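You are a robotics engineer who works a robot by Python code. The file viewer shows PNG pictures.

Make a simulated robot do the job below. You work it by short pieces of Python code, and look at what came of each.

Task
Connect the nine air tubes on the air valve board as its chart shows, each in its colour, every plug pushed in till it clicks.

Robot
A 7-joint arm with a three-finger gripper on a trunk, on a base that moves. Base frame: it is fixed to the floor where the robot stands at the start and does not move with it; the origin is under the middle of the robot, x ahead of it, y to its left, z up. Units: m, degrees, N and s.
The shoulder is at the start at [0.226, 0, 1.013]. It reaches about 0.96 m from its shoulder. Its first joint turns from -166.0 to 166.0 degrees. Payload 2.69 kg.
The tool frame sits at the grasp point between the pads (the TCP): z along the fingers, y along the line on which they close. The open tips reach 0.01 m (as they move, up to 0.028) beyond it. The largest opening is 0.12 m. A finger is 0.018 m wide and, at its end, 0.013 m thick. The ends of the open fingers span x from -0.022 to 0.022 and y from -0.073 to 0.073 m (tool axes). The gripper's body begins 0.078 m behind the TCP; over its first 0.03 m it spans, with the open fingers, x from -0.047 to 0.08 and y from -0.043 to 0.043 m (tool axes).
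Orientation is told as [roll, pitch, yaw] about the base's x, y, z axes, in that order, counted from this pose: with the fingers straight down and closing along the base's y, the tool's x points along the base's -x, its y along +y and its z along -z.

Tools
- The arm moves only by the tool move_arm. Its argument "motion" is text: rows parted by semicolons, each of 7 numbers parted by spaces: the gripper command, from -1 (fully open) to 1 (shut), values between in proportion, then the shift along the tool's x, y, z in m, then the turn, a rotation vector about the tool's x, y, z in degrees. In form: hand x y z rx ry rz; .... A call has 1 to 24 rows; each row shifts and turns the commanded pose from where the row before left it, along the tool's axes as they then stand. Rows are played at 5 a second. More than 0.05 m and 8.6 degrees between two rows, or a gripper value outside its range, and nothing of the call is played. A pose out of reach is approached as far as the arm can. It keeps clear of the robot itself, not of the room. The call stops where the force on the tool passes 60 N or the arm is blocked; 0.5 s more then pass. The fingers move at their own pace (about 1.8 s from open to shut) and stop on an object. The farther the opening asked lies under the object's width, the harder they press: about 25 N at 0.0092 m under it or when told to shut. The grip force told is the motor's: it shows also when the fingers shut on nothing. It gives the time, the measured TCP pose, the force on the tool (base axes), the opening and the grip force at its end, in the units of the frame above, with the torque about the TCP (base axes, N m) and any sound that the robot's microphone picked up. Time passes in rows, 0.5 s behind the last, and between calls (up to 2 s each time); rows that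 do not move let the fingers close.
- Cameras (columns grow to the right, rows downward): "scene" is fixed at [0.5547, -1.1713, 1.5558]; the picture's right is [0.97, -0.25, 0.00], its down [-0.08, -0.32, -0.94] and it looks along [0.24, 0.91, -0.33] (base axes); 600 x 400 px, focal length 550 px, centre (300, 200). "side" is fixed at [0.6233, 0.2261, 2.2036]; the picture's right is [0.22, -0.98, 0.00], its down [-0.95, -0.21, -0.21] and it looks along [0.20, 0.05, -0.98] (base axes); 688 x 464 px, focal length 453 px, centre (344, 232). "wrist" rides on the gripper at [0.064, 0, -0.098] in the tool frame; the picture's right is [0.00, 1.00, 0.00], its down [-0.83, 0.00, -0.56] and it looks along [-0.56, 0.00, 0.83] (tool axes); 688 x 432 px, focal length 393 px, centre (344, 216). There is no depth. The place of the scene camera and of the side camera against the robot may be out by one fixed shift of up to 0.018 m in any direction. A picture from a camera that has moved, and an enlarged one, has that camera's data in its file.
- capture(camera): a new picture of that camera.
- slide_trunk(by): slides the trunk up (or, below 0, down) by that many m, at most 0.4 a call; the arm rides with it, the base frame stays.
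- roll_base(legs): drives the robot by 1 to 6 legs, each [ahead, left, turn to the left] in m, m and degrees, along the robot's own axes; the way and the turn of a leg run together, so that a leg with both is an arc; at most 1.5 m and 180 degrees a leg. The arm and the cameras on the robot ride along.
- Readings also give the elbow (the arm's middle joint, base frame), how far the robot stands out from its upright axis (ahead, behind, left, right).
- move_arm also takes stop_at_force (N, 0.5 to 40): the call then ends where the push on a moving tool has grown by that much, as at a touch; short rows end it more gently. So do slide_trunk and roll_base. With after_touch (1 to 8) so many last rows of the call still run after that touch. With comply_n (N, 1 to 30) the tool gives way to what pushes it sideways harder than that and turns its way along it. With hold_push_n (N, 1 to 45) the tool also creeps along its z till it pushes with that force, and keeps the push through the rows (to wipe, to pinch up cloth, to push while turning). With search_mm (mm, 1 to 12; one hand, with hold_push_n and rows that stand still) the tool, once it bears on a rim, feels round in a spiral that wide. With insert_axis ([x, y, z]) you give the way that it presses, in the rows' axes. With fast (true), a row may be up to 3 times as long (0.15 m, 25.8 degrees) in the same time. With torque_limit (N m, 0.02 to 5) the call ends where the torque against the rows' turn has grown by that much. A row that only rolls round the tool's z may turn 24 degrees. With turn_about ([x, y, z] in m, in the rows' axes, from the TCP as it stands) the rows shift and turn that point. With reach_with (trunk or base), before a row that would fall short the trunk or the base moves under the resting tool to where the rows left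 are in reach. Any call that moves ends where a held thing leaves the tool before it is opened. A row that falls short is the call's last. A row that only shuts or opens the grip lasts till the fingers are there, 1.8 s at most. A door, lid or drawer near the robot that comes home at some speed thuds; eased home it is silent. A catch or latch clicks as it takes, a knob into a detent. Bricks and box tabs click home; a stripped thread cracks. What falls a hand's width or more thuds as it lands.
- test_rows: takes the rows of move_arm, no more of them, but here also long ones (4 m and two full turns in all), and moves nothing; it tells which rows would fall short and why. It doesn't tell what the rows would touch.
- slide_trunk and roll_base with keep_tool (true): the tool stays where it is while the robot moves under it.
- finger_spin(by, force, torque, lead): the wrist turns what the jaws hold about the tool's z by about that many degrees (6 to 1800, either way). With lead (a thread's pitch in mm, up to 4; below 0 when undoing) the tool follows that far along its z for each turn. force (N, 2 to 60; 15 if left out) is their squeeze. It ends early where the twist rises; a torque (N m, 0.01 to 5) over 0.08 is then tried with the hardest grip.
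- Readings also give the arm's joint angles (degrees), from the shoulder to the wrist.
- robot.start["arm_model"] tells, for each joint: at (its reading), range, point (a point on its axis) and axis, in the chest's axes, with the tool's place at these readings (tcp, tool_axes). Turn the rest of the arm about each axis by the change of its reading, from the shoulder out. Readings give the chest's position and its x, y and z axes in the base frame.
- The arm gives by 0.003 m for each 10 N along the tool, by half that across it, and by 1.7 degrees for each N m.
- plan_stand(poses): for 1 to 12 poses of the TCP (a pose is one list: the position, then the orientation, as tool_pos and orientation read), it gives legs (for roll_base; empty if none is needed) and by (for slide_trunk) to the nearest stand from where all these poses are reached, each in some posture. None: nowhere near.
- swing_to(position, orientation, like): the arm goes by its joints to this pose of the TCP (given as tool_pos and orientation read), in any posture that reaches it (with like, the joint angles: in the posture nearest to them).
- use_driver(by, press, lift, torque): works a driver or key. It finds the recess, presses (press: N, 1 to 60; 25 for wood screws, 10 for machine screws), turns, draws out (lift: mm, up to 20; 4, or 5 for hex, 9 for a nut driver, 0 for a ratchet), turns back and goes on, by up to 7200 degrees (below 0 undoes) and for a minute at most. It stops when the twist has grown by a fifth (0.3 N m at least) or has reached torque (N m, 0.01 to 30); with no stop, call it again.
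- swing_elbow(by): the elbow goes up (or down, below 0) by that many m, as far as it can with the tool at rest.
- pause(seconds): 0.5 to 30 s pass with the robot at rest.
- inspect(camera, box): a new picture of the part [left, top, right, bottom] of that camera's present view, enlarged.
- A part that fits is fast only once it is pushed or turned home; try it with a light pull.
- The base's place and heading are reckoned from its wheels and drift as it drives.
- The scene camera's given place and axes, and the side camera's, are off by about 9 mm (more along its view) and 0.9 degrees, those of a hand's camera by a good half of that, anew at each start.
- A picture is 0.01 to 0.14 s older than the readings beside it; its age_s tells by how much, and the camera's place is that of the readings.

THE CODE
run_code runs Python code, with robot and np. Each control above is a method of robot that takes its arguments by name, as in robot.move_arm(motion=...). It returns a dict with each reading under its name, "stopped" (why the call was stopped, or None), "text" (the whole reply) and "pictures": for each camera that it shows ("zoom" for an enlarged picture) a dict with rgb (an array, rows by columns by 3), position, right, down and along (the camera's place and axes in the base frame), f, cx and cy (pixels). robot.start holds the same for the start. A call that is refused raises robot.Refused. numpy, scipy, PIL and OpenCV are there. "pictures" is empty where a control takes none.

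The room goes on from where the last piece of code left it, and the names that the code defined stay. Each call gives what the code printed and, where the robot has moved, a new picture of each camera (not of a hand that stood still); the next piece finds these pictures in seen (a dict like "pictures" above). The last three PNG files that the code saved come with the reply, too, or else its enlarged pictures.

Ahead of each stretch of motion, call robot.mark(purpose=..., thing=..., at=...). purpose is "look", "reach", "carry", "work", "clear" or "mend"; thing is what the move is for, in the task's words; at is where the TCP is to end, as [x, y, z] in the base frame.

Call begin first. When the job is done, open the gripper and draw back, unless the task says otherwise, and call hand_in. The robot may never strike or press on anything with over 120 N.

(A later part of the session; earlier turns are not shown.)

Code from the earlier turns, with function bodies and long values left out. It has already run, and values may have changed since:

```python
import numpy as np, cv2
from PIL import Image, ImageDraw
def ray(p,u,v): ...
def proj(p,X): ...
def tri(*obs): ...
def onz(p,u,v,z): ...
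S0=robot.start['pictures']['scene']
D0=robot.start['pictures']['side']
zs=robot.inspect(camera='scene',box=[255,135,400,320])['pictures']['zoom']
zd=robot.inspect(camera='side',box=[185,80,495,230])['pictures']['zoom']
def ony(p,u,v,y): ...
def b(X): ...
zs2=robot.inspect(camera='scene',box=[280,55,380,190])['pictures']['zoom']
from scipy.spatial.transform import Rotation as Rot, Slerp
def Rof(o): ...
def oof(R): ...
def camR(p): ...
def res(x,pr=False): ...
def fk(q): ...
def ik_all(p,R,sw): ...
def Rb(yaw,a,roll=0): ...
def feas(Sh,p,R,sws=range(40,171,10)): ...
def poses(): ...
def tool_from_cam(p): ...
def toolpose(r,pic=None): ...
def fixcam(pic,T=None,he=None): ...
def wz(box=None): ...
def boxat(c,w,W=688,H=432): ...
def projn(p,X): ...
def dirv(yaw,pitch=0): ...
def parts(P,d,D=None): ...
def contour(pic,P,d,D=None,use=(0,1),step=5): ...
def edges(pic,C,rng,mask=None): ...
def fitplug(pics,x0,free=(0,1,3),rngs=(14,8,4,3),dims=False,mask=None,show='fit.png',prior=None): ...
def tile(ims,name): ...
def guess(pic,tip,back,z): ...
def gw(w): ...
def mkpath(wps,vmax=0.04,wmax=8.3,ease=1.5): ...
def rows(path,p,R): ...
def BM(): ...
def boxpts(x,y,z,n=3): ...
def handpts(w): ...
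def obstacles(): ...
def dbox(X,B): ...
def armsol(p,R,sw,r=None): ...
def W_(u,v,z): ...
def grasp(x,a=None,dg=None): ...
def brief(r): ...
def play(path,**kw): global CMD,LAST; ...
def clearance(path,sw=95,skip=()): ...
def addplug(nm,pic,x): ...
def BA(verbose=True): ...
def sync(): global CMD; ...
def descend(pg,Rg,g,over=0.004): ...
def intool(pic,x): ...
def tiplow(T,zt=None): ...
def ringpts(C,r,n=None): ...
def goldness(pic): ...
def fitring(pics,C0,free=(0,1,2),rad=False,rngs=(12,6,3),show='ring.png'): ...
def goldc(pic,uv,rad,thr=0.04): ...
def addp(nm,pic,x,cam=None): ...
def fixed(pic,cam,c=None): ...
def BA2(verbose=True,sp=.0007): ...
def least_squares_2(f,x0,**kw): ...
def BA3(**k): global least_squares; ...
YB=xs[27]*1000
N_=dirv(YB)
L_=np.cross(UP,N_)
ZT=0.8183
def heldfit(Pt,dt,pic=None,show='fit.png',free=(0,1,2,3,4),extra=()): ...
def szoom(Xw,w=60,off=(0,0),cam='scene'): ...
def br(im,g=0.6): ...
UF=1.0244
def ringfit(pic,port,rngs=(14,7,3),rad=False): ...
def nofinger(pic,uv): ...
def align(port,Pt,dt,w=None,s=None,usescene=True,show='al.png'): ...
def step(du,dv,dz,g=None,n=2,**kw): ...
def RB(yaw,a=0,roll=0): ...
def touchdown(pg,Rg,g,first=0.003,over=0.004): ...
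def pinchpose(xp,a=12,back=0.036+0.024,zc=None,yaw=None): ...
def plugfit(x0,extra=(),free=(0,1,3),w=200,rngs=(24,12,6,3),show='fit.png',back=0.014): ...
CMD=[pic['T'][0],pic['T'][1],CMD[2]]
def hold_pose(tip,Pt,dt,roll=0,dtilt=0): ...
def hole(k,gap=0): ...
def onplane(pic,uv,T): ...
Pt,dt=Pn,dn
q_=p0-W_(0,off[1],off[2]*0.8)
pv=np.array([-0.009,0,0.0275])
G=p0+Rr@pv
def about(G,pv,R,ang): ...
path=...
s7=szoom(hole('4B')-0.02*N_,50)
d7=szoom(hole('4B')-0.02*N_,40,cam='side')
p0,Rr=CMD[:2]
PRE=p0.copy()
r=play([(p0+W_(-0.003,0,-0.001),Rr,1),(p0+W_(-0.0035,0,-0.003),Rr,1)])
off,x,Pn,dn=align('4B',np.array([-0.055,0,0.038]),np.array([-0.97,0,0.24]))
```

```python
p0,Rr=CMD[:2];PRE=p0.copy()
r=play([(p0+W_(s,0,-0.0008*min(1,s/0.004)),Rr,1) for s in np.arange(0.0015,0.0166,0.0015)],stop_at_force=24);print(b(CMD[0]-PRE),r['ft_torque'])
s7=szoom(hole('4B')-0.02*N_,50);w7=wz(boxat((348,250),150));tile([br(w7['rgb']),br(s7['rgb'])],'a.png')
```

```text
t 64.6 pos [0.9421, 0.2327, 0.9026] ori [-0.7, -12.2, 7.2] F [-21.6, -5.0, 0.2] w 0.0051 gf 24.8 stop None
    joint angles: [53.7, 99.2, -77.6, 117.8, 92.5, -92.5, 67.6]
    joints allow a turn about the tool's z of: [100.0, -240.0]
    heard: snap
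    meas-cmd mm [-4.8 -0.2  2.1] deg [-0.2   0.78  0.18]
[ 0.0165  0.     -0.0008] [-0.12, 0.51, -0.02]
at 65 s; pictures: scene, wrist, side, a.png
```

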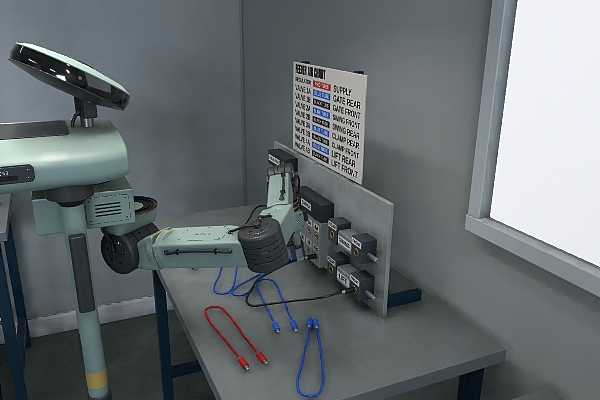

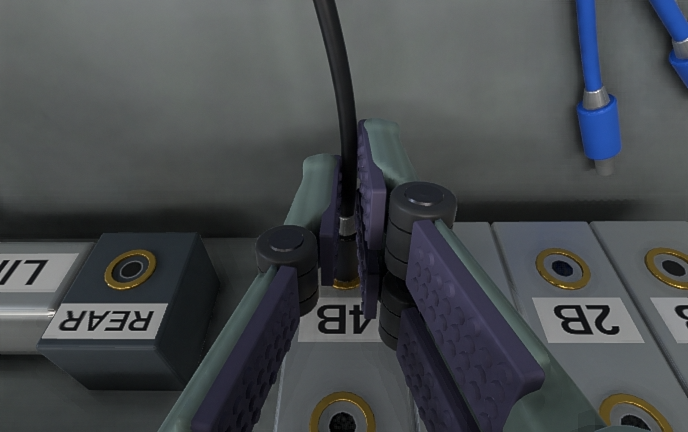

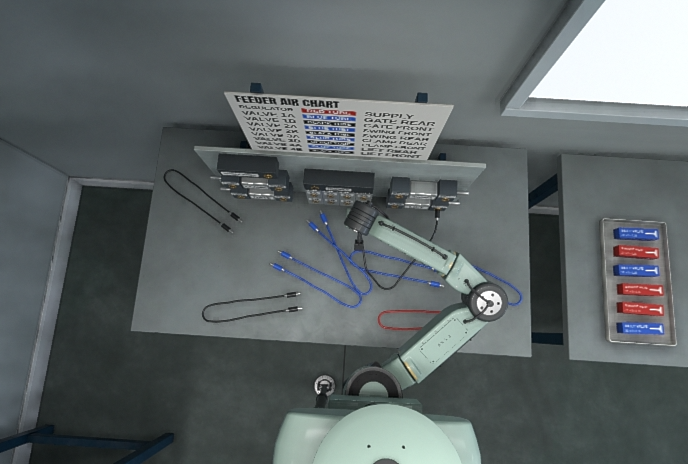

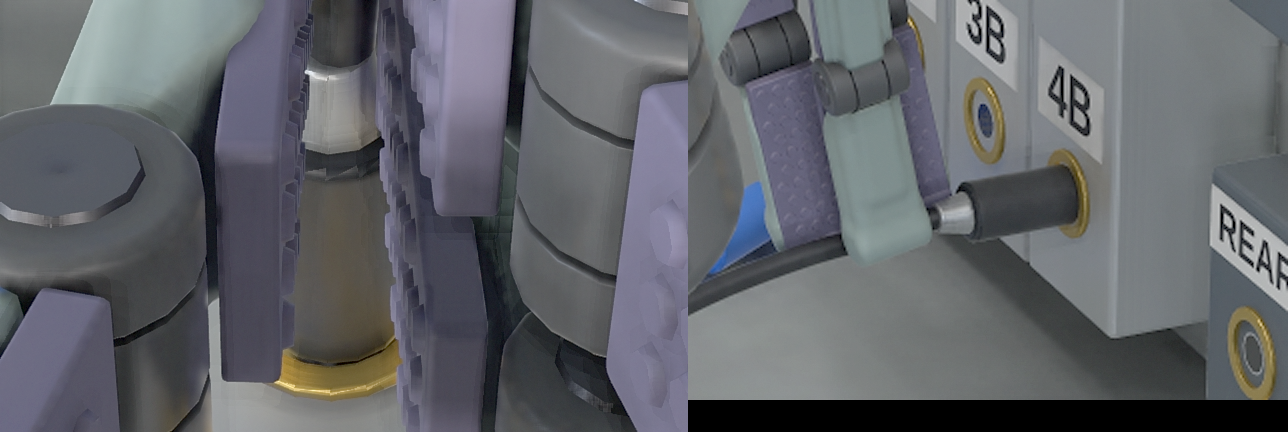

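```python
p0,Rr=CMD[:2]
r=play([(p0-N_*s,Rr,1) for s in (0.004,0.008,0.0105,0.0105,0.0105)])
dA=szoom(W_(0.90,0.16,0.83),150,cam='side');w=wz()
w1=wz(boxat((600,130),176))
tile([br(dA['rgb'],.8),br(w1['rgb'],.8)],'a.png')
```

```text
t 65.7 pos [0.9374, 0.2326, 0.9039] ori [-0.6, -13.2, 7.0] F [-6.4, -1.7, 0.1] w 0.0051 gf 25.2 stop None
    mean force: [-7.47, -1.21, 0.47]
    joint angles: [54.6, 99.1, -77.1, 119.7, 91.8, -92.3, 68.8]
    joints allow a turn about the tool's z of: [100.0, -240.0]
    meas-cmd mm [0.8 1.3 3.4] deg [ 0.02 -0.2  -0.  ]
at 66 s; pictures: scene, wrist, side, a.png
```

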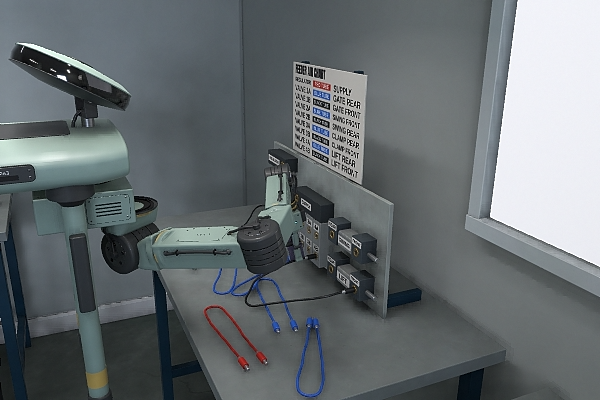

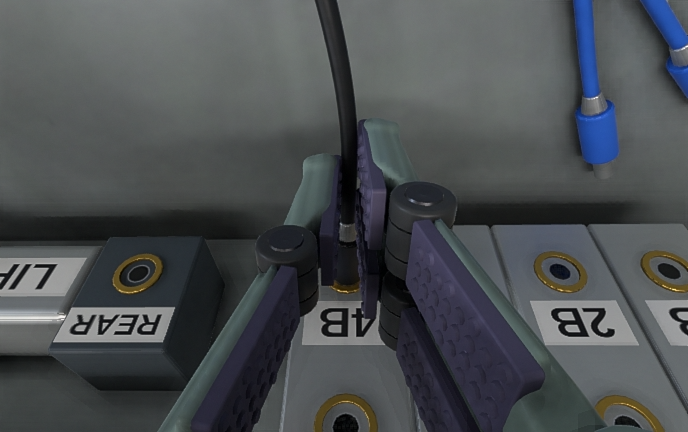

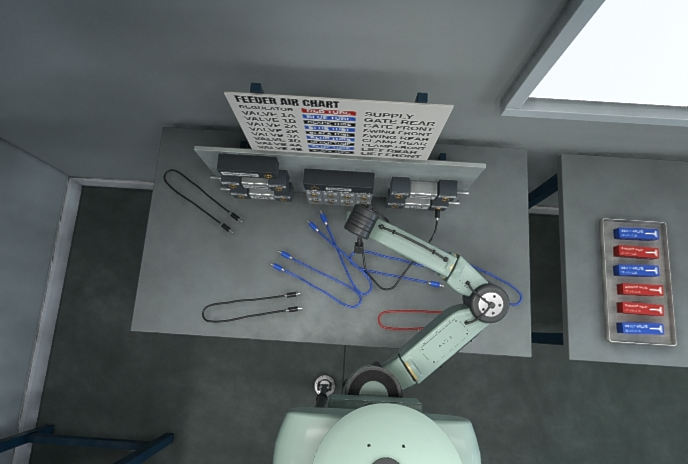

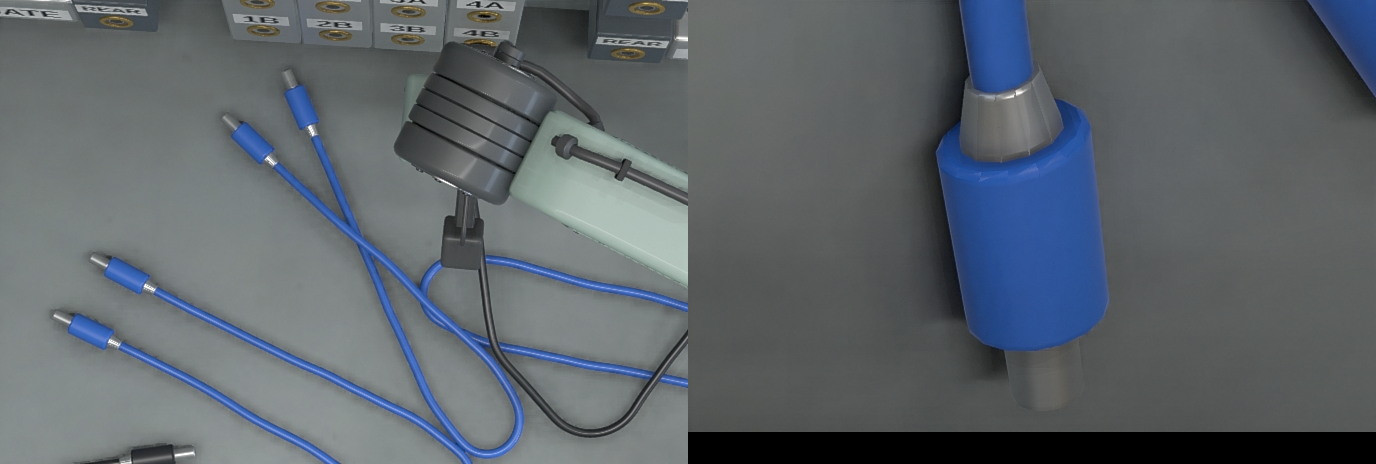

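```python
p0,Rr=CMD[:2]
r=play([(p0+W_(-s,0,0.001),Rr,1) for s in (0.002,0.004,0.0055,0.007,0.007,0.007)])
s7=szoom(hole('4B')-0.02*N_,50);Image.fromarray(br(s7['rgb'])).save('a.png')
```

```text
t 67.0 pos [0.9341, 0.2327, 0.9042] ori [-0.4, -13.7, 6.9] F [2.5, -0.4, -0.2] w 0.0051 gf 24.8 stop None
    mean force: [2.34, -0.91, 0.23]
    joint angles: [55.0, 99.1, -76.8, 120.7, 91.5, -92.3, 69.6]
    joints allow a turn about the tool's z of: [100.0, -240.0]
    meas-cmd mm [4.4 2.5 2.7] deg [ 0.28 -0.67 -0.05]
at 67 s; pictures: scene, wrist, side, a.png
```

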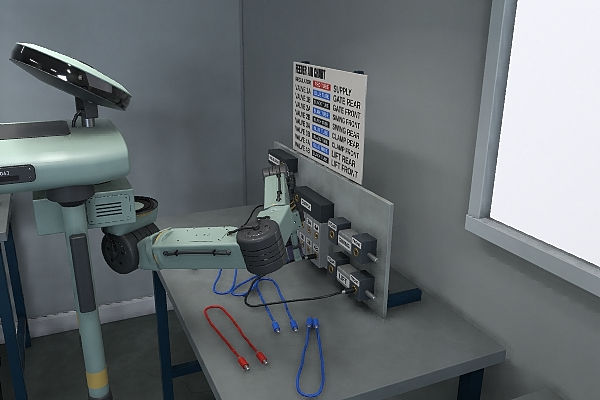

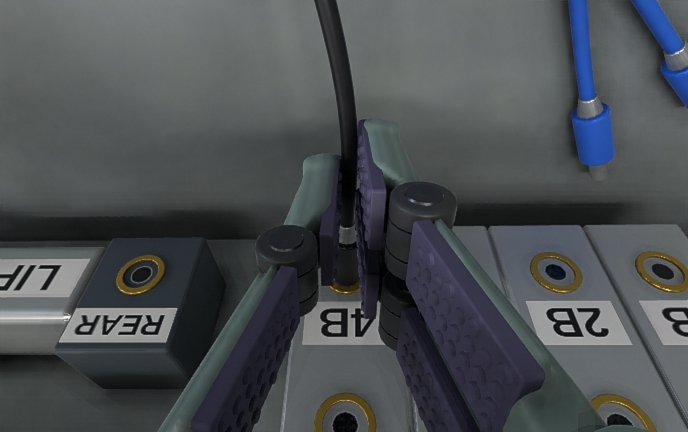

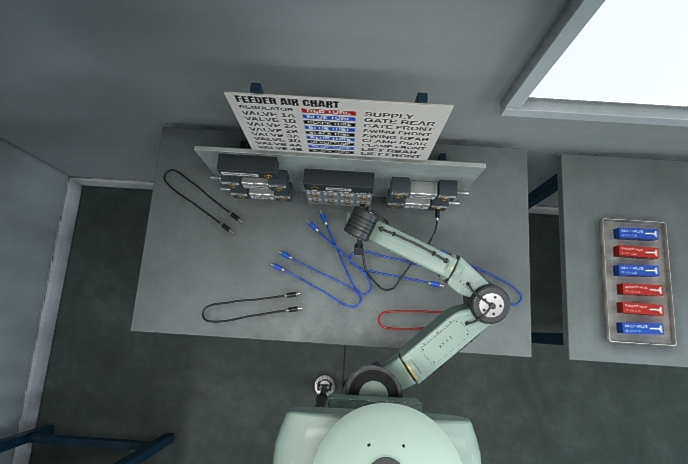

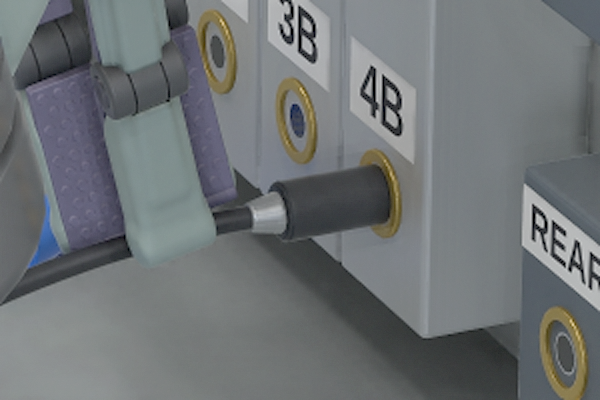

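```python
xb,e,g=fitplug([dA,w1],guess(dA,(286,69),(314,135),ZT+.0075),free=(0,1,3),rngs=(25,12,6,3),show=None);xb=xb[:5];print(b(xb[:3]),xb[3]-YB,e,g)
DG=0.0237;ZTIP=0.0285
def release(w=0.024):
    sync();p0,Rr=CMD[:2];play([(p0,Rr,gw(w))])
A=5;pg,Rg=grasp(xb,A);g=gw(.028)
robot.mark(purpose='clear',thing='black tube at VALVE 4B',at=list(map(float,CMD[0]+W_(-0.008,0,0.03))))
release(0.018);p0,Rr=CMD[:2]
robot.mark(purpose='reach',thing='blue tube, first plug',at=list(map(float,pg)))
path=mkpath([tuple(CMD),(p0+W_(-0.006,0.002,0.022),Rr,gw(.022)),(p0+W_(-0.01,0.05,0.032),RB(4,10),g),(pg+W_(-0.008,-0.015,0.06),Rg,g),(pg+W_(-0.003,0,0.035),Rg,g)],vmax=0.025)
clearance(path+[(pg,Rg,g)]);r=play(path)
xb2,pic=plugfit(xb)
```

```text
[0.9993 0.2062 0.8258] 28.6381979200723 1.4736098809554594 0.5153374233128835
t 67.8 pos [0.9331, 0.2309, 0.9035] ori [-0.4, -13.7, 6.9] F [-0.8, -0.9, 0.9] w 0.0179 gf 0.1 stop None
    mean force: [1.13, -0.26, -0.19]
    joint angles: [55.0, 99.1, -76.7, 120.9, 91.5, -92.3, 69.7]
    joints allow a turn about the tool's z of: [100.0, -240.0]
    meas-cmd mm [-1.5 -1.8  0.1] deg [ 0.09  0.07 -0.09]
clear {'fing': (0.028, 'valve', 8), 'link': (0.011, 'valve', 9), 'body': (0.01, 'valve', 9), 'box': (0.004, 'valve', 9), 'neck': (0.011, 'valve', 9), 'fore': (0.041, 'valve', 9), 'j6': (0.022, 'valve', 9)}
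q min [ 37.  99. -87. 107.  94. -92.  42.] max [ 55. 104. -75. 120. 102. -87.  69.]
t 70.2 pos [0.9302, 0.3414, 0.8828] ori [0.3, -5.0, 37.8] F [1.0, 0.0, -0.1] w 0.0281 gf 0.1 stop None
    joint angles: [36.8, 96.4, -79.9, 107.4, 95.9, -93.9, 43.5]
    joints allow a turn about the tool's z of: [130.0, -210.0]
    meas-cmd mm [-0.9 -3.2 -1.1] deg [0.24 0.18 0.14]
plug [0.9984 0.2041 0.8258] yaw 27.7 pitch 0.0 moved mm [-0.6 -2.2  0. ] fit 0.75 0.86
at 70 s; pictures: scene, wrist, side, fit.png
```

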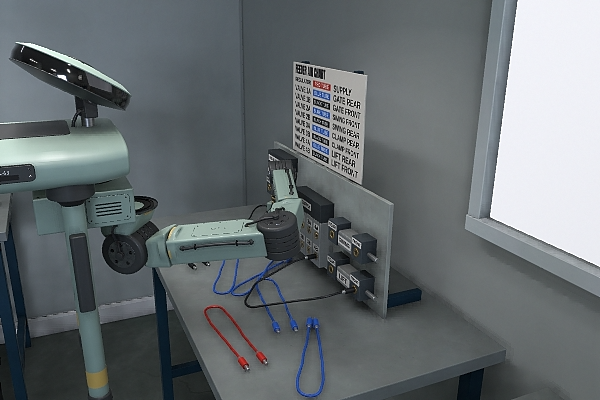

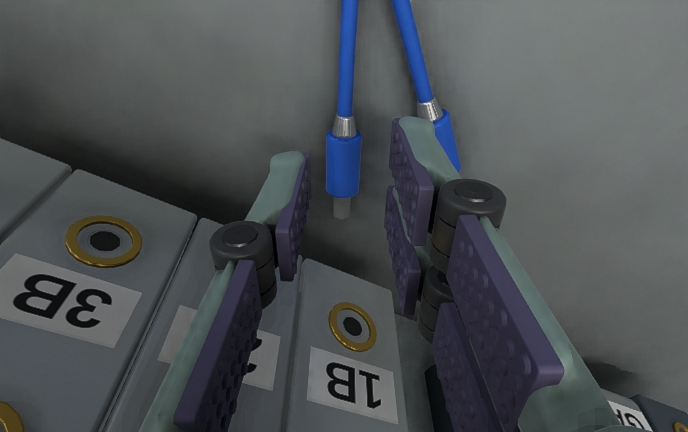

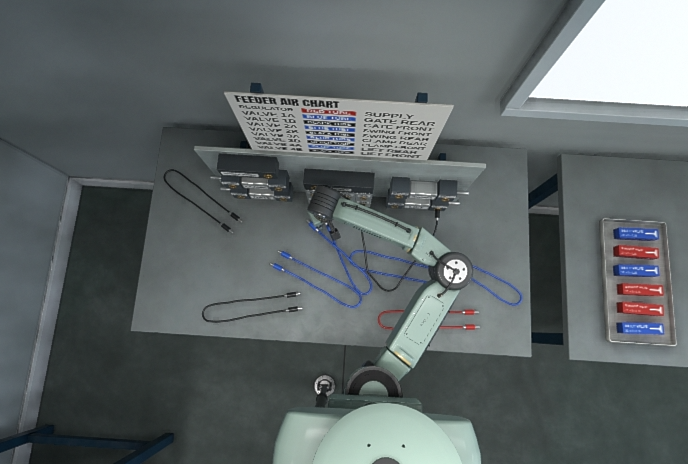

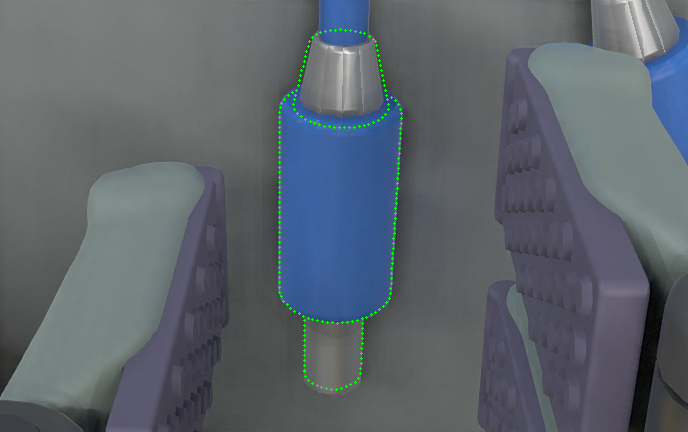

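```python
def touchdown(pg,Rg,g,first=0.002,over=0.006):
    play(mkpath([tuple(CMD),(pg+[0,0,0.02],Rg,g),(pg+[0,0,first+.0015],Rg,g)],vmax=0.02,ease=1.5))
    return play([(pg+[0,0,z],Rg,g) for z in np.arange(first,-over-1e-6,-0.0012)],stop_at_force=3.5)
def attouch(x0,w=200):
    T=sync();zt=tiplow(T);x0=np.array(x0[:5],float);x0[2]=zt+0.0075
    x,pic=plugfit(x0,w=w,rngs=(14,8,4,3));P,d=intool(pic,x)
    lead=(P-np.array([-0.022,0,ZTIP]))@d;print('table at',round(zt,4),'in tool',P,d,'lead mm',round(lead*1000,2))
    return x,P,d,lead
def gripit(x,P,d,lead,want=0.0012):
    p0,Rr,g=CMD;sh=(lead-want)*dirv(x[3]) if abs(lead-want)>0.0005 else np.zeros(3)
    if abs(P[1])>0.0015: sh=sh+P[1]*Rr[:,1]
    path=([(p0+sh,Rr,g)] if sh.any() else [])+[(p0+sh,Rr,1)]
    r=play(path);Pn=P-Rr.T@sh;Pn[1]=0;dn=np.array([d[0],0,d[2]]);return Pn,dn/np.linalg.norm(dn)
CMD=[pic['T'][0],pic['T'][1],CMD[2]]
pg,Rg=grasp(xb2,7);r=touchdown(pg,Rg,gw(.028))
res_=attouch(xb2)
```

```text
t 71.2 pos [0.9326, 0.3414, 0.8548] ori [-0.2, -7.0, 36.3] F [-0.4, 0.6, -0.1] w 0.0281 gf 0.0 stop None
    joint angles: [38.0, 95.5, -82.9, 109.7, 92.4, -90.1, 45.6]
    joints allow a turn about the tool's z of: [130.0, -210.0]
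    meas-cmd mm [ 0.1 -1.3  1.7] deg [-0.16 -0.12 -0.47]
t 72.6 pos [0.9325, 0.3429, 0.8506] ori [-0.2, -7.0, 36.3] F [-0.1, -0.9, -0.3] w 0.0281 gf 0.1 stop stopped in row 5: the force on the tool changed by as much as was asked; the commanded pose now lies on the row's line, as far along as the tool got
    joint angles: [37.9, 95.1, -83.2, 109.8, 92.0, -89.9, 45.8]
    joints allow a turn about the tool's z of: [130.0, -210.0]
    stopped in row 5: the force on the tool changed by as much as was asked; the commanded pose now lies on the row's line, as far along as the tool got
plug [0.9974 0.2042 0.8266] yaw 27.7 pitch 0.0 moved mm [-0.9 -0.   0. ] fit 0.5 0.92
table at 0.8191 in tool [-0.0228  0.0002  0.0265] [-0.9926  0.0049  0.1216] lead mm 0.55
at 73 s; pictures: scene, wrist, side, fit.png
```

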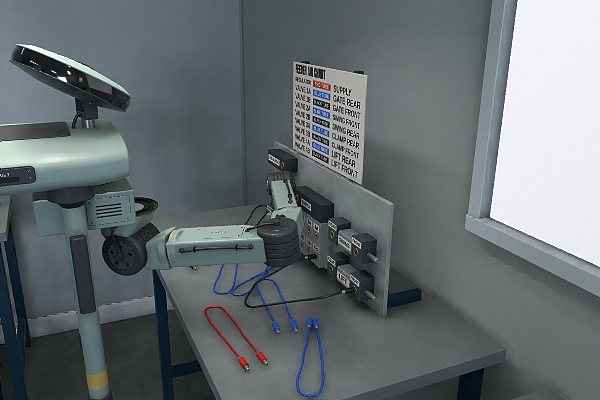

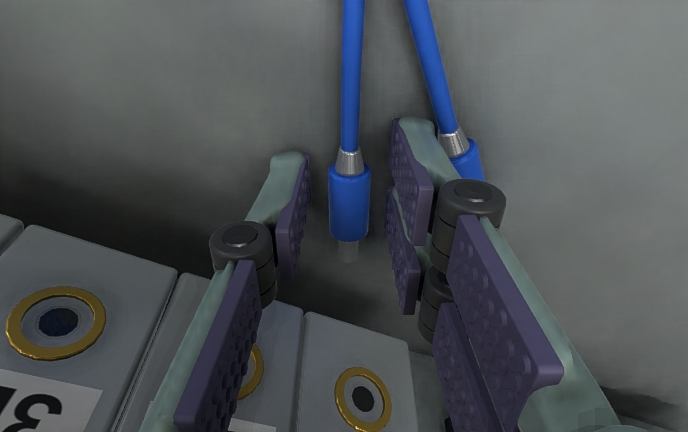

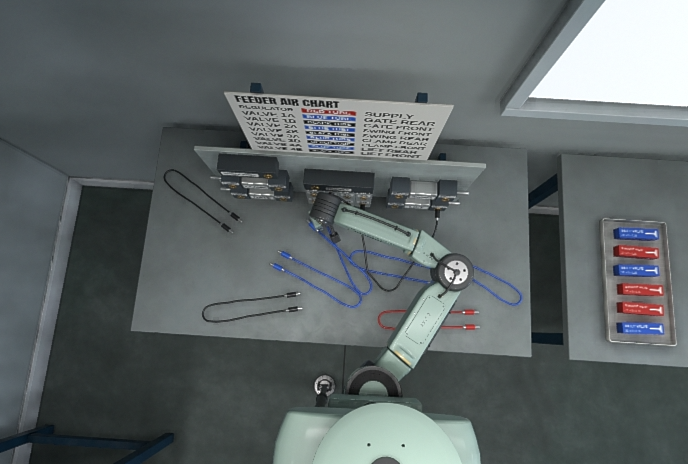

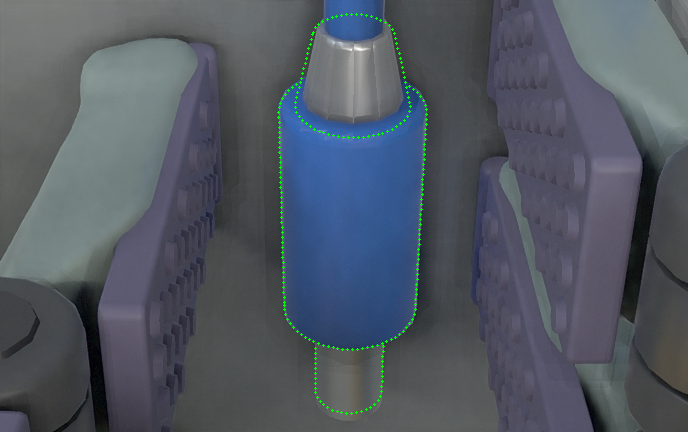

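```python
Pt,dt=gripit(*res_);print(Pt,dt)
pp,Rp=hold_pose(hole('4A',0.007),Pt,dt)
robot.mark(purpose='carry',thing='blue tube plug to VALVE 4A',at=list(map(float,pp)))
p0,Rr=CMD[:2]
path=mkpath([tuple(CMD),(p0+W_(-0.006,-0.004,0.02),Rr,1),(p0+W_(-0.022,-0.045,0.085),RB(14,7),1),(pp+W_(-0.02,0.012,0.002),RB(2,7),1),(pp,Rp,1)],vmax=0.025);clearance(path);r=play(path)
off,x,Pn,dn=align('4A',Pt,dt)
```

```text
t 73.5 pos [0.9309, 0.3433, 0.851] ori [-0.2, -7.0, 36.3] F [-1.3, -0.4, 0.5] w 0.0143 gf 25.2 stop None
    joint angles: [37.9, 95.1, -83.1, 110.0, 92.0, -89.9, 45.9]
    joints allow a turn about the tool's z of: [130.0, -210.0]
    meas-cmd mm [-0.7  0.5  0.8] deg [ 0.01 -0.01 -0.15]
[-0.0234  0.      0.0266] [-0.9926  0.      0.1216]
clear {'fing': (0.022, 'valve', 8), 'link': (0.018, 'valve', 0), 'body': (0.018, 'valve', 0), 'box': (0.012, 'valve', 0), 'neck': (0.021, 'valve', 0), 'j6': (0.038, 'valve', 0)}
q min [ 39. 100. -85. 107.  96. -96.  46.] max [ 52. 107. -72. 112. 106. -87.  60.]
t 75.5 pos [0.9201, 0.2638, 0.9594] ori [0.2, -7.3, 16.2] F [0.1, -0.3, -0.8] w 0.0002 gf 20.5 stop stopped in row 8: the held thing left the tool; the commanded pose is now the measured one
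    joint angles: [48.6, 102.4, -70.9, 112.3, 102.8, -98.7, 60.4]
    joints allow a turn about the tool's z of: [120.0, -230.0]
    stopped in row 8: the held thing left the tool; the commanded pose is now the measured one
 ring off mm [-0.41 -1.5 ] 52 0.58
 ring off mm [ 0.41 -0.53] 96 0.49
tip - hole mm (in,left,up) [-33.57  38.95  -4.76] yaw 1.7 pitch 0.4 fit 0.92 0.75 | held [-0.0232 -0.0014  0.0244] [-0.9882 -0.0982  0.1176]
at 75 s; pictures: scene, wrist, side, al.png
```

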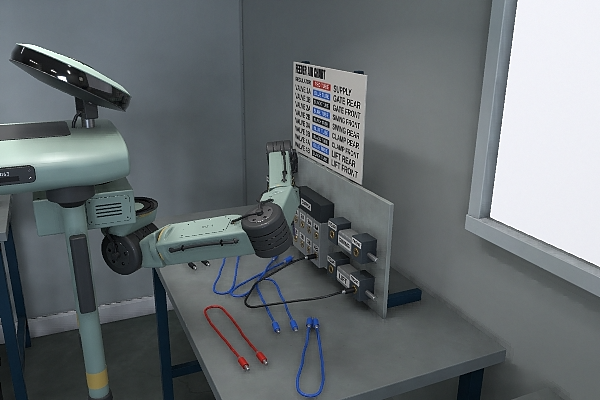

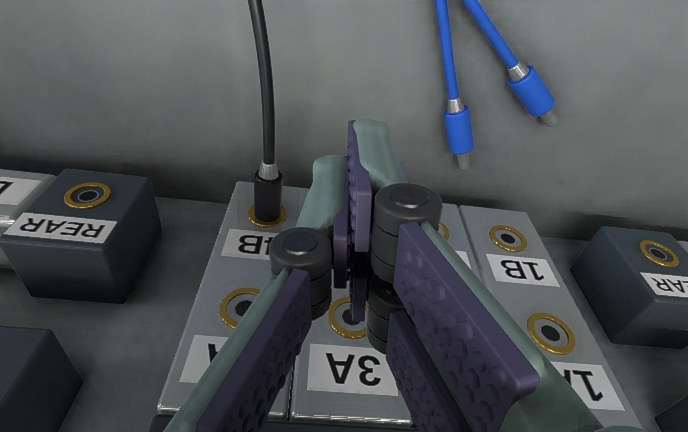

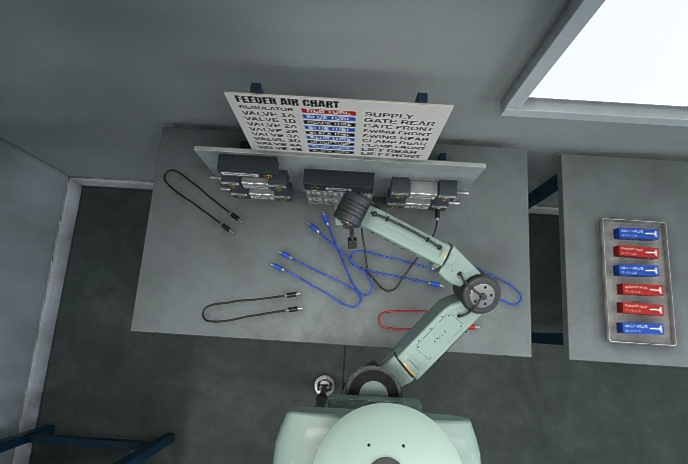

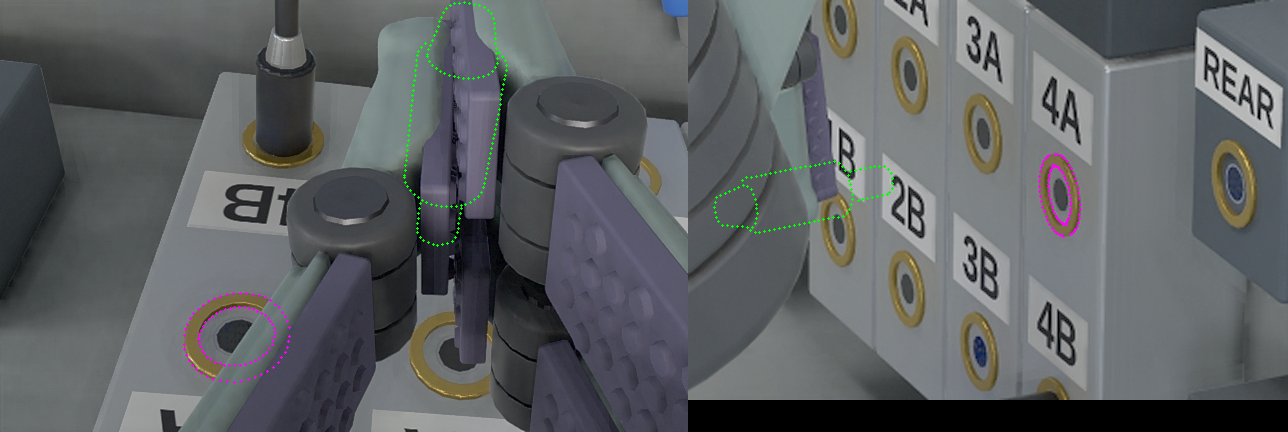

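```python
w=wz();x0=guess(w,(463,165),(454,100),ZT+.0075);xb,pic=plugfit(x0,w=150)
DG=0.0215;A=6;pg,Rg=grasp(xb,A);g=gw(.028);CMD=[pic['T'][0],pic['T'][1],1]
robot.mark(purpose='mend',thing='blue tube plug that slipped',at=list(map(float,pg)))
path=mkpath([tuple(CMD),(pg+W_(-0.01,-0.02,0.075),Rg,g),(pg+W_(-0.003,0,0.035),Rg,g)],vmax=0.025)
clearance(path+[(pg,Rg,g)]);r=play(path)
xb2,pic=plugfit(xb)
```

```text
plug [0.9955 0.1972 0.8258] yaw 26.4 pitch 0.0 moved mm [0.4 1.2 0. ] fit 0.5 0.94
clear {'fing': (0.031, 'valve', 5), 'link': (0.015, 'valve', 6), 'body': (0.015, 'valve', 6), 'box': (0.008, 'valve', 6), 'neck': (0.017, 'valve', 6), 'fore': (0.047, 'valve', 6), 'j6': (0.028, 'valve', 6)}
q min [ 39.  99. -86. 109.  95. -94.  44.] max [ 49. 106. -74. 112. 105. -86.  58.]
t 77.0 pos [0.9306, 0.3369, 0.8832] ori [0.2, -5.8, 35.3] F [-0.3, -0.8, 0.0] w 0.0276 gf 0.0 stop None
    joint angles: [37.8, 96.0, -79.4, 108.4, 95.0, -93.9, 45.9]
    joints allow a turn about the tool's z of: [130.0, -210.0]
    meas-cmd mm [ 1.  -0.1 -1. ] deg [ 0.05  0.28 -0.09]
plug [0.9955 0.1966 0.8258] yaw 25.7 pitch 0.0 moved mm [ 0.1 -0.7  0. ] fit 0.74 0.93
at 77 s; pictures: scene, wrist, side, fit.png
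```

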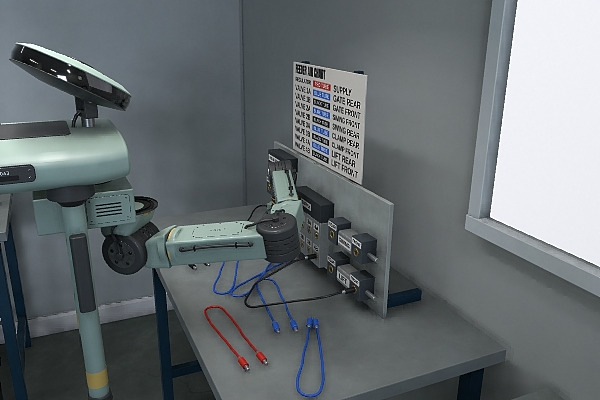

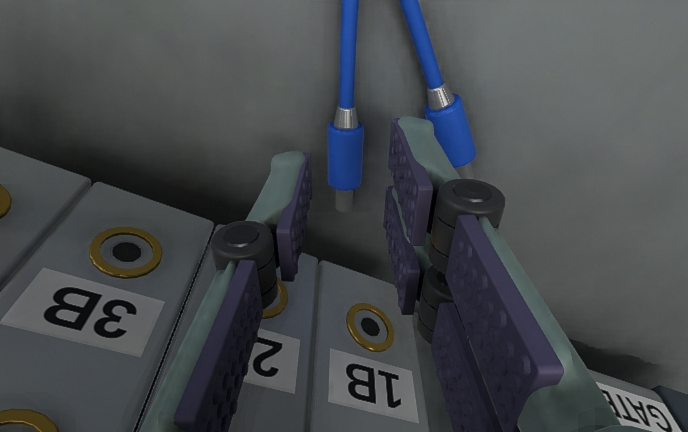

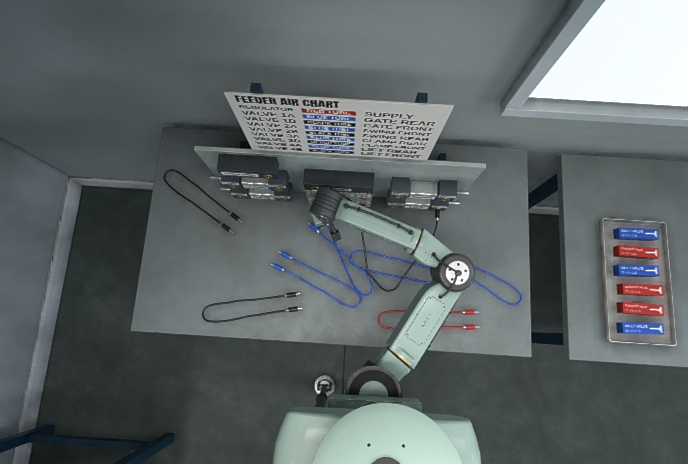

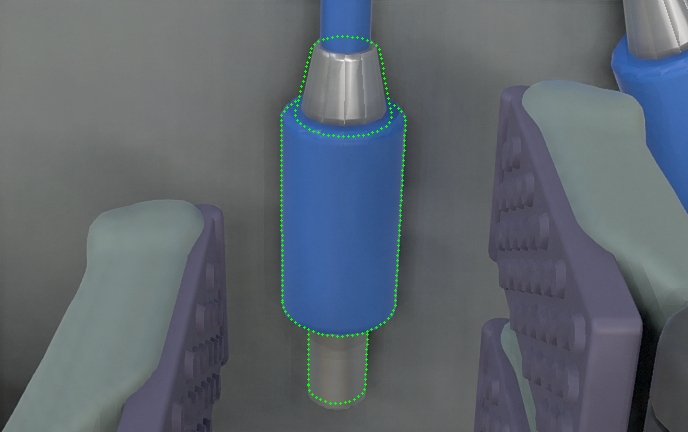

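```python
sq=szoom(xb2[:3],50)
for fr in ((0,1,3,4),(0,1,2,3,4)):
    x,e,g=fitplug([pic],xb2,free=fr,rngs=(10,6,3),mask=nofinger);print(b(x[:3]),x[3]-YB,x[4],e,g)
x,e,g=fitplug([pic],xb2,free=(0,1,3),dims=(5,6,7),rngs=(10,6,3),mask=nofinger,show='f2.png');print(b(x[:3]),x[3:],e,g)
Image.fromarray(br(sq['rgb'])).save('s.png')
```

```text
[0.9959 0.1967 0.8258] 25.908722381403322 4.692306872397812 0.6286900283740746 0.7828947368421053
[0.9943 0.1959 0.8283] 25.6842755492886 3.3979912850194167 0.25560474019891355 0.9473684210526315
[0.9954 0.1965 0.8258] [34.7844  0.      0.0076  0.0281  0.0152  0.004 ] 0.48519461046530465 0.9933774834437086
at 77 s; pictures: fit.png, f2.png, s.png
```

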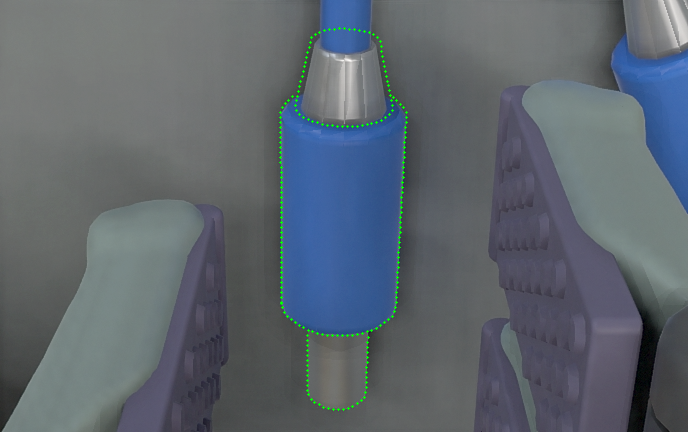

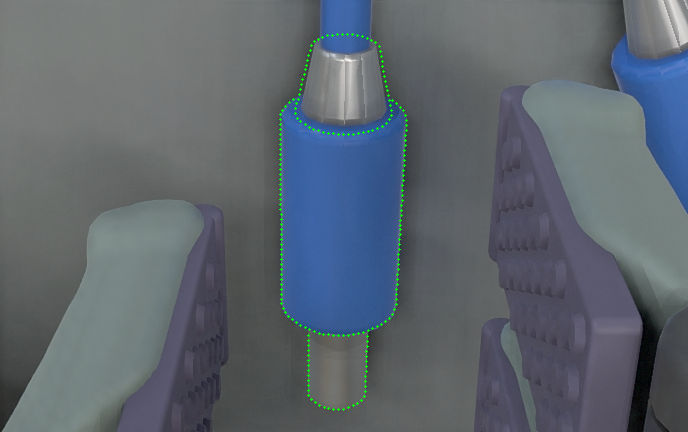

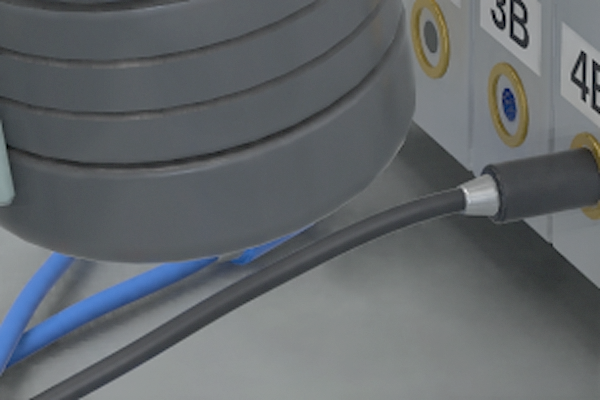

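```python
def plugfit(x0,extra=(),w=200,rngs=(24,12,6,3),show='fit.png',back=0.014,z0=None,sz=0.0002):
    full=wz();c=proj(full,np.array(x0[:3])-back*dirv(x0[3]));pic=wz(boxat(c,w));z0=ZT+0.0075 if z0 is None else z0
    pr=lambda z:[(min(z[2],z[2]-0.028*np.sin(np.radians(z[4])))-z0)/sz,z[4]/1.0]
    x,e,g=fitplug([pic,*extra],x0[:5],free=(0,1,2,3,4),rngs=rngs,mask=nofinger,show=show,prior=pr)
    print('plug',b(x[:3]),'yaw',round(x[3]-YB,1),'pitch',round(x[4],1),'moved mm',((x[:3]-np.array(x0[:3]))*1000).round(1),'fit',round(e,2),round(g,2));return x[:5],pic
def attouch(x0,w=200):
    T=sync();zt=tiplow(T);x,pic=plugfit(x0,w=w,rngs=(14,8,4,3),z0=zt+0.0075);P,d=intool(pic,x)
    lead=(P-np.array([-0.022,0,ZTIP]))@d;print('table at',round(zt,4),'in tool',P,d,'lead mm',round(lead*1000,2),'rear overlap',round(((P-0.028*d)[0]-0.004)*1000,2))
    return x,P,d,lead
xb2,pic=plugfit(xb2,show=None);CMD=[pic['T'][0],pic['T'][1],CMD[2]]
DG=0.021;pg,Rg=grasp(np.r_[xb2[:2],ZT+.0075,xb2[3:]],6);r=touchdown(pg,Rg,gw(.028))
res_=attouch(xb2);Pt,dt=gripit(*res_,want=-0.001);print(Pt,dt)
p0,Rr=CMD[:2]
robot.mark(purpose='carry',thing='blue tube plug to VALVE 4A',at=list(map(float,hold_pose(hole('4A',0.007),Pt,dt)[0])))
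r=play(mkpath([tuple(CMD),(p0+W_(-0.006,-0.008,0.03),Rr,1)],vmax=0.01))
P6,d6,x6=heldfit(Pt,dt,show='f2.png')
```

```text
plug [0.9944 0.196  0.828 ] yaw 25.7 pitch 3.1 moved mm [-1.  -0.7  2.2] fit 0.39 0.95
t 78.0 pos [0.9318, 0.3368, 0.8556] ori [-0.2, -6.1, 34.9] F [-0.2, 0.8, 0.4] w 0.0276 gf 0.0 stop None
    joint angles: [38.3, 94.8, -82.3, 109.8, 92.4, -91.5, 46.9]
    joints allow a turn about the tool's z of: [120.0, -210.0]
    meas-cmd mm [-0.2  0.2  2.9] deg [-0.11 -0.2   0.09]
t 79.9 pos [0.9315, 0.3367, 0.85] ori [-0.2, -6.1, 34.9] F [-0.5, 0.4, 0.3] w 0.027 gf 0.1 stop stopped in row 7: the force on the tool changed by as much as was asked; the commanded pose now lies on the row's line, as far along as the tool got
    joint angles: [38.3, 94.3, -82.7, 109.9, 91.9, -91.3, 46.9]
    joints allow a turn about the tool's z of: [120.0, -210.0]
    stopped in row 7: the force on the tool changed by as much as was asked; the commanded pose now lies on the row's line, as far along as the tool got
plug [0.9938 0.1968 0.8277] yaw 25.8 pitch 3.4 moved mm [-0.8  0.7 -0.3] fit 0.37 0.94
table at 0.8189 in tool [-0.0215  0.      0.0244] [-0.9989 -0.0021  0.0476] lead mm -0.71 rear overlap 2.48
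t 80.6 pos [0.9315, 0.3368, 0.8499] ori [-0.2, -6.1, 34.9] F [-0.3, 1.0, 0.3] w 0.0141 gf 24.6 stop None
    mean force: [-0.1, 0.13, 0.22]
    joint angles: [38.3, 94.3, -82.7, 109.9, 91.9, -91.3, 46.9]
    joints allow a turn about the tool's z of: [120.0, -210.0]
    meas-cmd mm [ 0.7 -0.2  0.2] deg [-0.03  0.   -0.08]
[-0.0215  0.      0.0244] [-0.9989  0.      0.0476]
t 81.9 pos [0.9281, 0.3282, 0.8809] ori [-0.2, -6.1, 34.9] F [0.4, 0.6, -0.4] w 0.0141 gf 24.8 stop None
    joint angles: [39.5, 95.9, -79.2, 110.4, 94.7, -93.8, 46.6]
    joints allow a turn about the tool's z of: [130.0, -210.0]
    meas-cmd mm [2.  0.1 1.2] deg [-0.03  0.   -0.08]
held: P [-0.0236 -0.      0.0264] d [-0.9991 -0.0121 -0.0403] tilt -2.3 fit 0.55 0.83
at 82 s; pictures: scene, wrist, side, fit.png, f2.png
```

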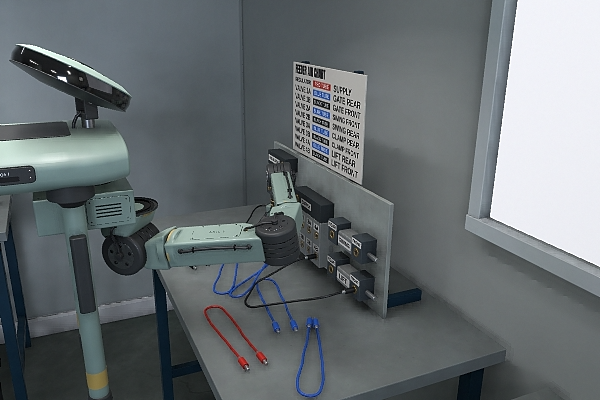

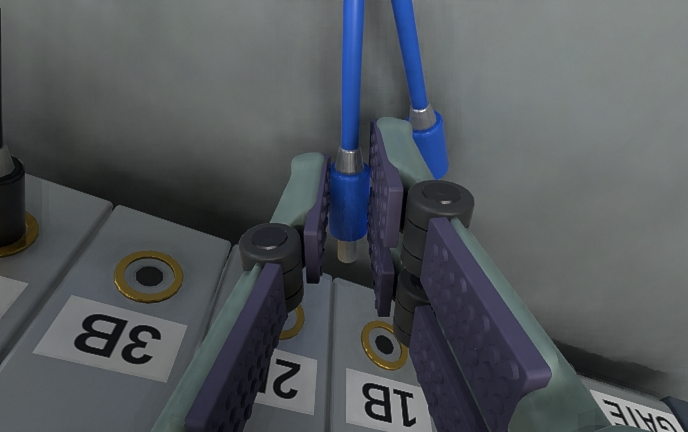

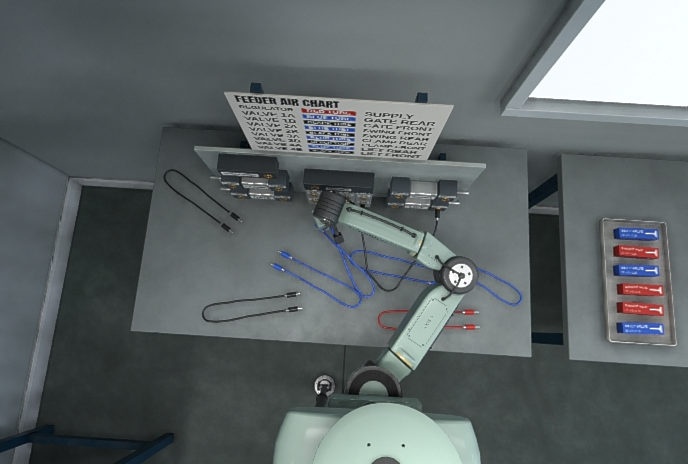

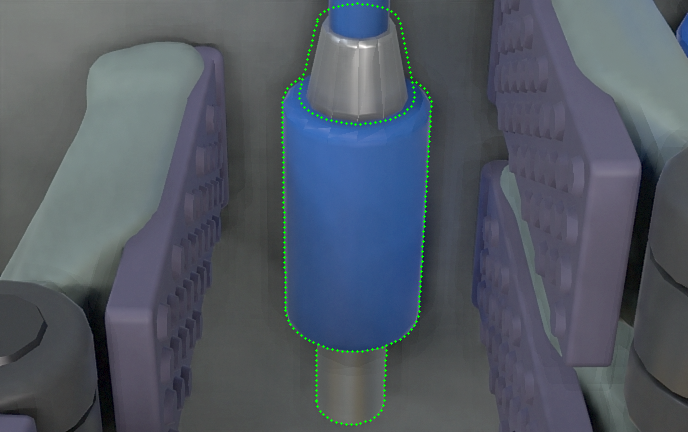

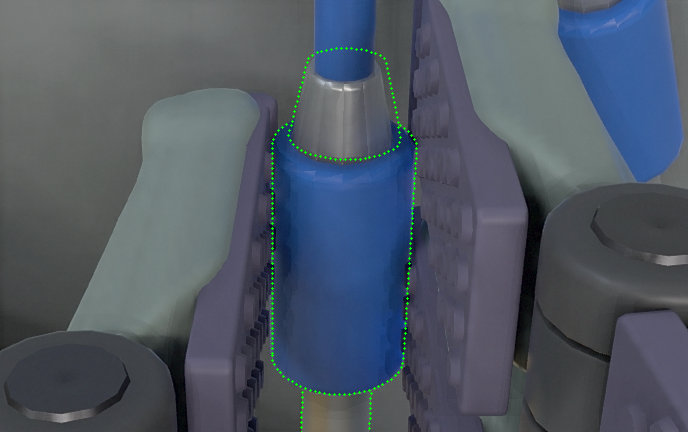

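```python
def heldfit(Pt,dt,pic=None,show='fit.png',sP=0.001,sA=4):
    pic=pic or wz(boxat((350,208),220));T=pic['T'];Pw=T[0]+T[1]@Pt;dw=T[1]@dt
    x0=np.array([*Pw,np.degrees(np.arctan2(dw[1],dw[0])),np.degrees(np.arcsin(dw[2]))]);G=Pw-0.02*dw;los=G-pic['position'];los/=np.linalg.norm(los)
    pr=lambda z:np.r_[((z[:3]-0.02*dirv(z[3],z[4]))-G)@los/0.0002,(z[3:5]-x0[3:5])/sA]
    x,e,g=fitplug([pic],x0,free=(0,1,2,3,4),rngs=(14,8,4,3),show=show,mask=nofinger,prior=pr)
    P,d=intool(pic,x);print('held: P',P,'d',d,'tilt',np.degrees(np.arctan2(d[2],-d[0])).round(1),'rear',(P-0.028*d),'fit',round(e,2),round(g,2));return P,d,x
P6,d6,x6=heldfit(Pt,dt);print(Pt-0.028*dt)
```

```text
held: P [-0.0226 -0.0001  0.0257] d [-0.9996 -0.0074  0.028 ] tilt 1.6 rear [0.0054 0.0001 0.025 ] fit 0.23 0.86
[0.0065 0.     0.023 ]
at 82 s; pictures: fit.png
```

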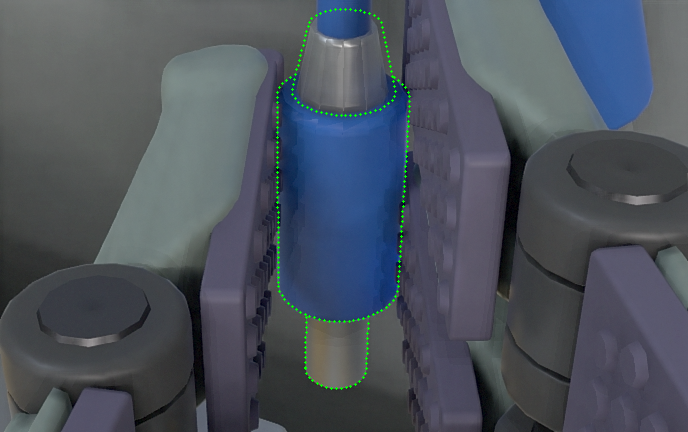

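```python
def onu(pic,u,v,uu):
    o,d=ray(pic,u,v);return b(o+d*(uu-o@N_)/(d@N_))
zsc=fixed(zs,'scene');zdc=fixed(zd,'side')
for n,uv in {'supply top right':(286,153),'supply top left':(226,113),'valve bottom right':(282,287),'swingF top right':(374,234),'swingF bot right':(373,280),'swingR top left':(302,183),'swingR bot left':(301,224),'reg top right':(210,56),'reg bot right':(210,84),'reg top left':(172,31)}.items(): print(n,onu(zsc,*uv,UF))
for n,a,c in [('boardTL',(184,15),(21,221)),('boardTR',(437,151),(668,260))]: print(n,b(tri((zsc,*a),(zdc,*c))[0]))
zs2c=fixed(zs2,'scene')
for n,a,c in [('postL',(228,20),(157,76)),('postR',(386,49),(526,98)),('chartTL',(192,20),(87,93)),('chartTR',(407,60),(596,123))]:
    Xx,e=tri((zs2c,*a),(zdc,*c));print(n,b(Xx),e)
print('chart BR',onu(zsc,376,107,1.075))
print('foot',b(tri((zsc,498,333),(zdc,573,229))[0]))
S0c=fixed(S0,'scene');D0c=fixed(D0,'side')
print('bend',b(onz(S0c,390.6,291.5,ZT+.003)),'table',[b(onz(D0c,*uv,ZT)).round(3) for uv in ((131,331),(162,126),(531,357),(527,150),(569,359))])
```

```text
supply top right [1.0244 0.0534 1.0447]
supply top left [1.0244 0.2466 1.0437]
valve bottom right [1.0244 0.0567 0.8497]
swingF top right [ 1.0244 -0.1731  1.0189]
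swingF bot right [ 1.0244 -0.1757  0.9617]
swingR top left [1.0244 0.0067 1.019 ]
swingR bot left [1.0244 0.0064 0.9622]
reg top right [1.0244 0.3052 1.1147]
reg bot right [1.0244 0.3052 1.0718]
reg top left [1.0244 0.4573 1.1186]
boardTL [1.0699 0.5198 1.1273]
boardTR [ 1.0713 -0.2185  1.1279]
postL [1.0946 0.312  1.4199] [0.0011, 0.0011]
postR [ 1.0956 -0.0058  1.4198] [0.0003, 0.0003]
chartTL [1.0788 0.3713 1.4152] [0.0003, 0.0003]
chartTR [ 1.0789 -0.0672  1.4166] [0.0006, 0.0006]
chart BR [ 1.075  -0.0822  1.1401]
foot [ 1.2173 -0.1687  0.8477]
bend [ 1.1671 -0.108   0.8213] table [array([0.605, 0.748, 0.818]), array([1.266, 0.753, 0.818]), array([ 0.605, -0.446,  0.818]), array([ 1.26 , -0.448,  0.818]), array([ 0.606, -0.559,  0.818])]
at 82 s; pictures: none, as the robot has not moved
```

```python
OB={'board':([1.0665,-0.221,ZT],[1.078,0.522,1.128]),'chart':([1.074,-0.069,1.13],[1.084,0.373,1.418]),'postR':([1.078,-0.019,ZT],[1.108,0.007,1.42]),'wall':([1.275,-2,0],[3,2,3]),
'footR':([1.078,-0.182,ZT],[1.218,-0.156,0.849]),'valve':([UF,0.054,0.85],[1.07,0.247,1.044]),'reg':([UF,0.305,1.071],[1.07,0.475,1.116])}
for nm,(a,c),(ra,rc) in (('R',(-0.174,0.007),(-0.215,-0.174)),('L',(0.296,0.477),(0.477,0.518))):
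    for n2,z in (('lo',0.8783),('hi',0.9842)):
        OB['cyl'+nm+n2]=([UF,a,z-.022],[1.07,c,z+.035]);OB['rod'+nm+n2]=([1.039,ra,z],[1.052,rc,z+.013])
def obstacles(): return OB
sync();Pt=np.array([-0.0215,0,0.0242]);dt=np.array([-0.9996,0,0.028])
pp,Rp=hold_pose(hole('4A',0.007),Pt,dt,dtilt=1.5)
p0,Rr=CMD[:2]
path=mkpath([tuple(CMD),(p0+W_(-0.012,-0.035,0.05),RB(14,5),1),(pp+W_(-0.015,0.012,0.0),RB(2,3),1),(pp,Rp,1)],vmax=0.018);clearance(path+[(pp+0.021*N_,Rp,0.75)]);r=play(path)
if not r['stopped']: off,x,Pn,dn=align('4A',Pt,dt)
```

```text
clear {'fing': (0.0, 'valve', 10), 'link': (0.002, 'valve', 10), 'body': (0.002, 'valve', 10), 'box': (0.007, 'valve', 10), 'neck': (0.026, 'valve', 0), 'j6': (0.029, 'chart', 10)}
q min [ 41. 101. -82.  99.  99. -98.  47.] max [ 50. 107. -74. 111. 108. -89.  59.]
t 84.9 pos [0.9569, 0.232, 0.9664] ori [0.2, -2.9, 8.8] F [-1.1, 1.1, -0.9] w 0.0141 gf 24.7 stop None
    joint angles: [49.8, 105.4, -74.0, 103.4, 106.7, -99.7, 58.3]
    joints allow a turn about the tool's z of: [120.0, -230.0]
    meas-cmd mm [ 1.  -0.8 -0.4] deg [ 0.17  0.23 -0.24]
 ring off mm [-0.53 -0.65] 76 0.64
 ring off mm [ 0.45 -0.53] 91 0.5
tip - hole mm (in,left,up) [-6.22 -0.53 -1.13] yaw -0.1 pitch 1.0 fit 0.34 0.93 | held [-0.0221 -0.0001  0.0251] [-0.9995  0.0006  0.0319]
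at 85 s; pictures: scene, wrist, side, al.png
```

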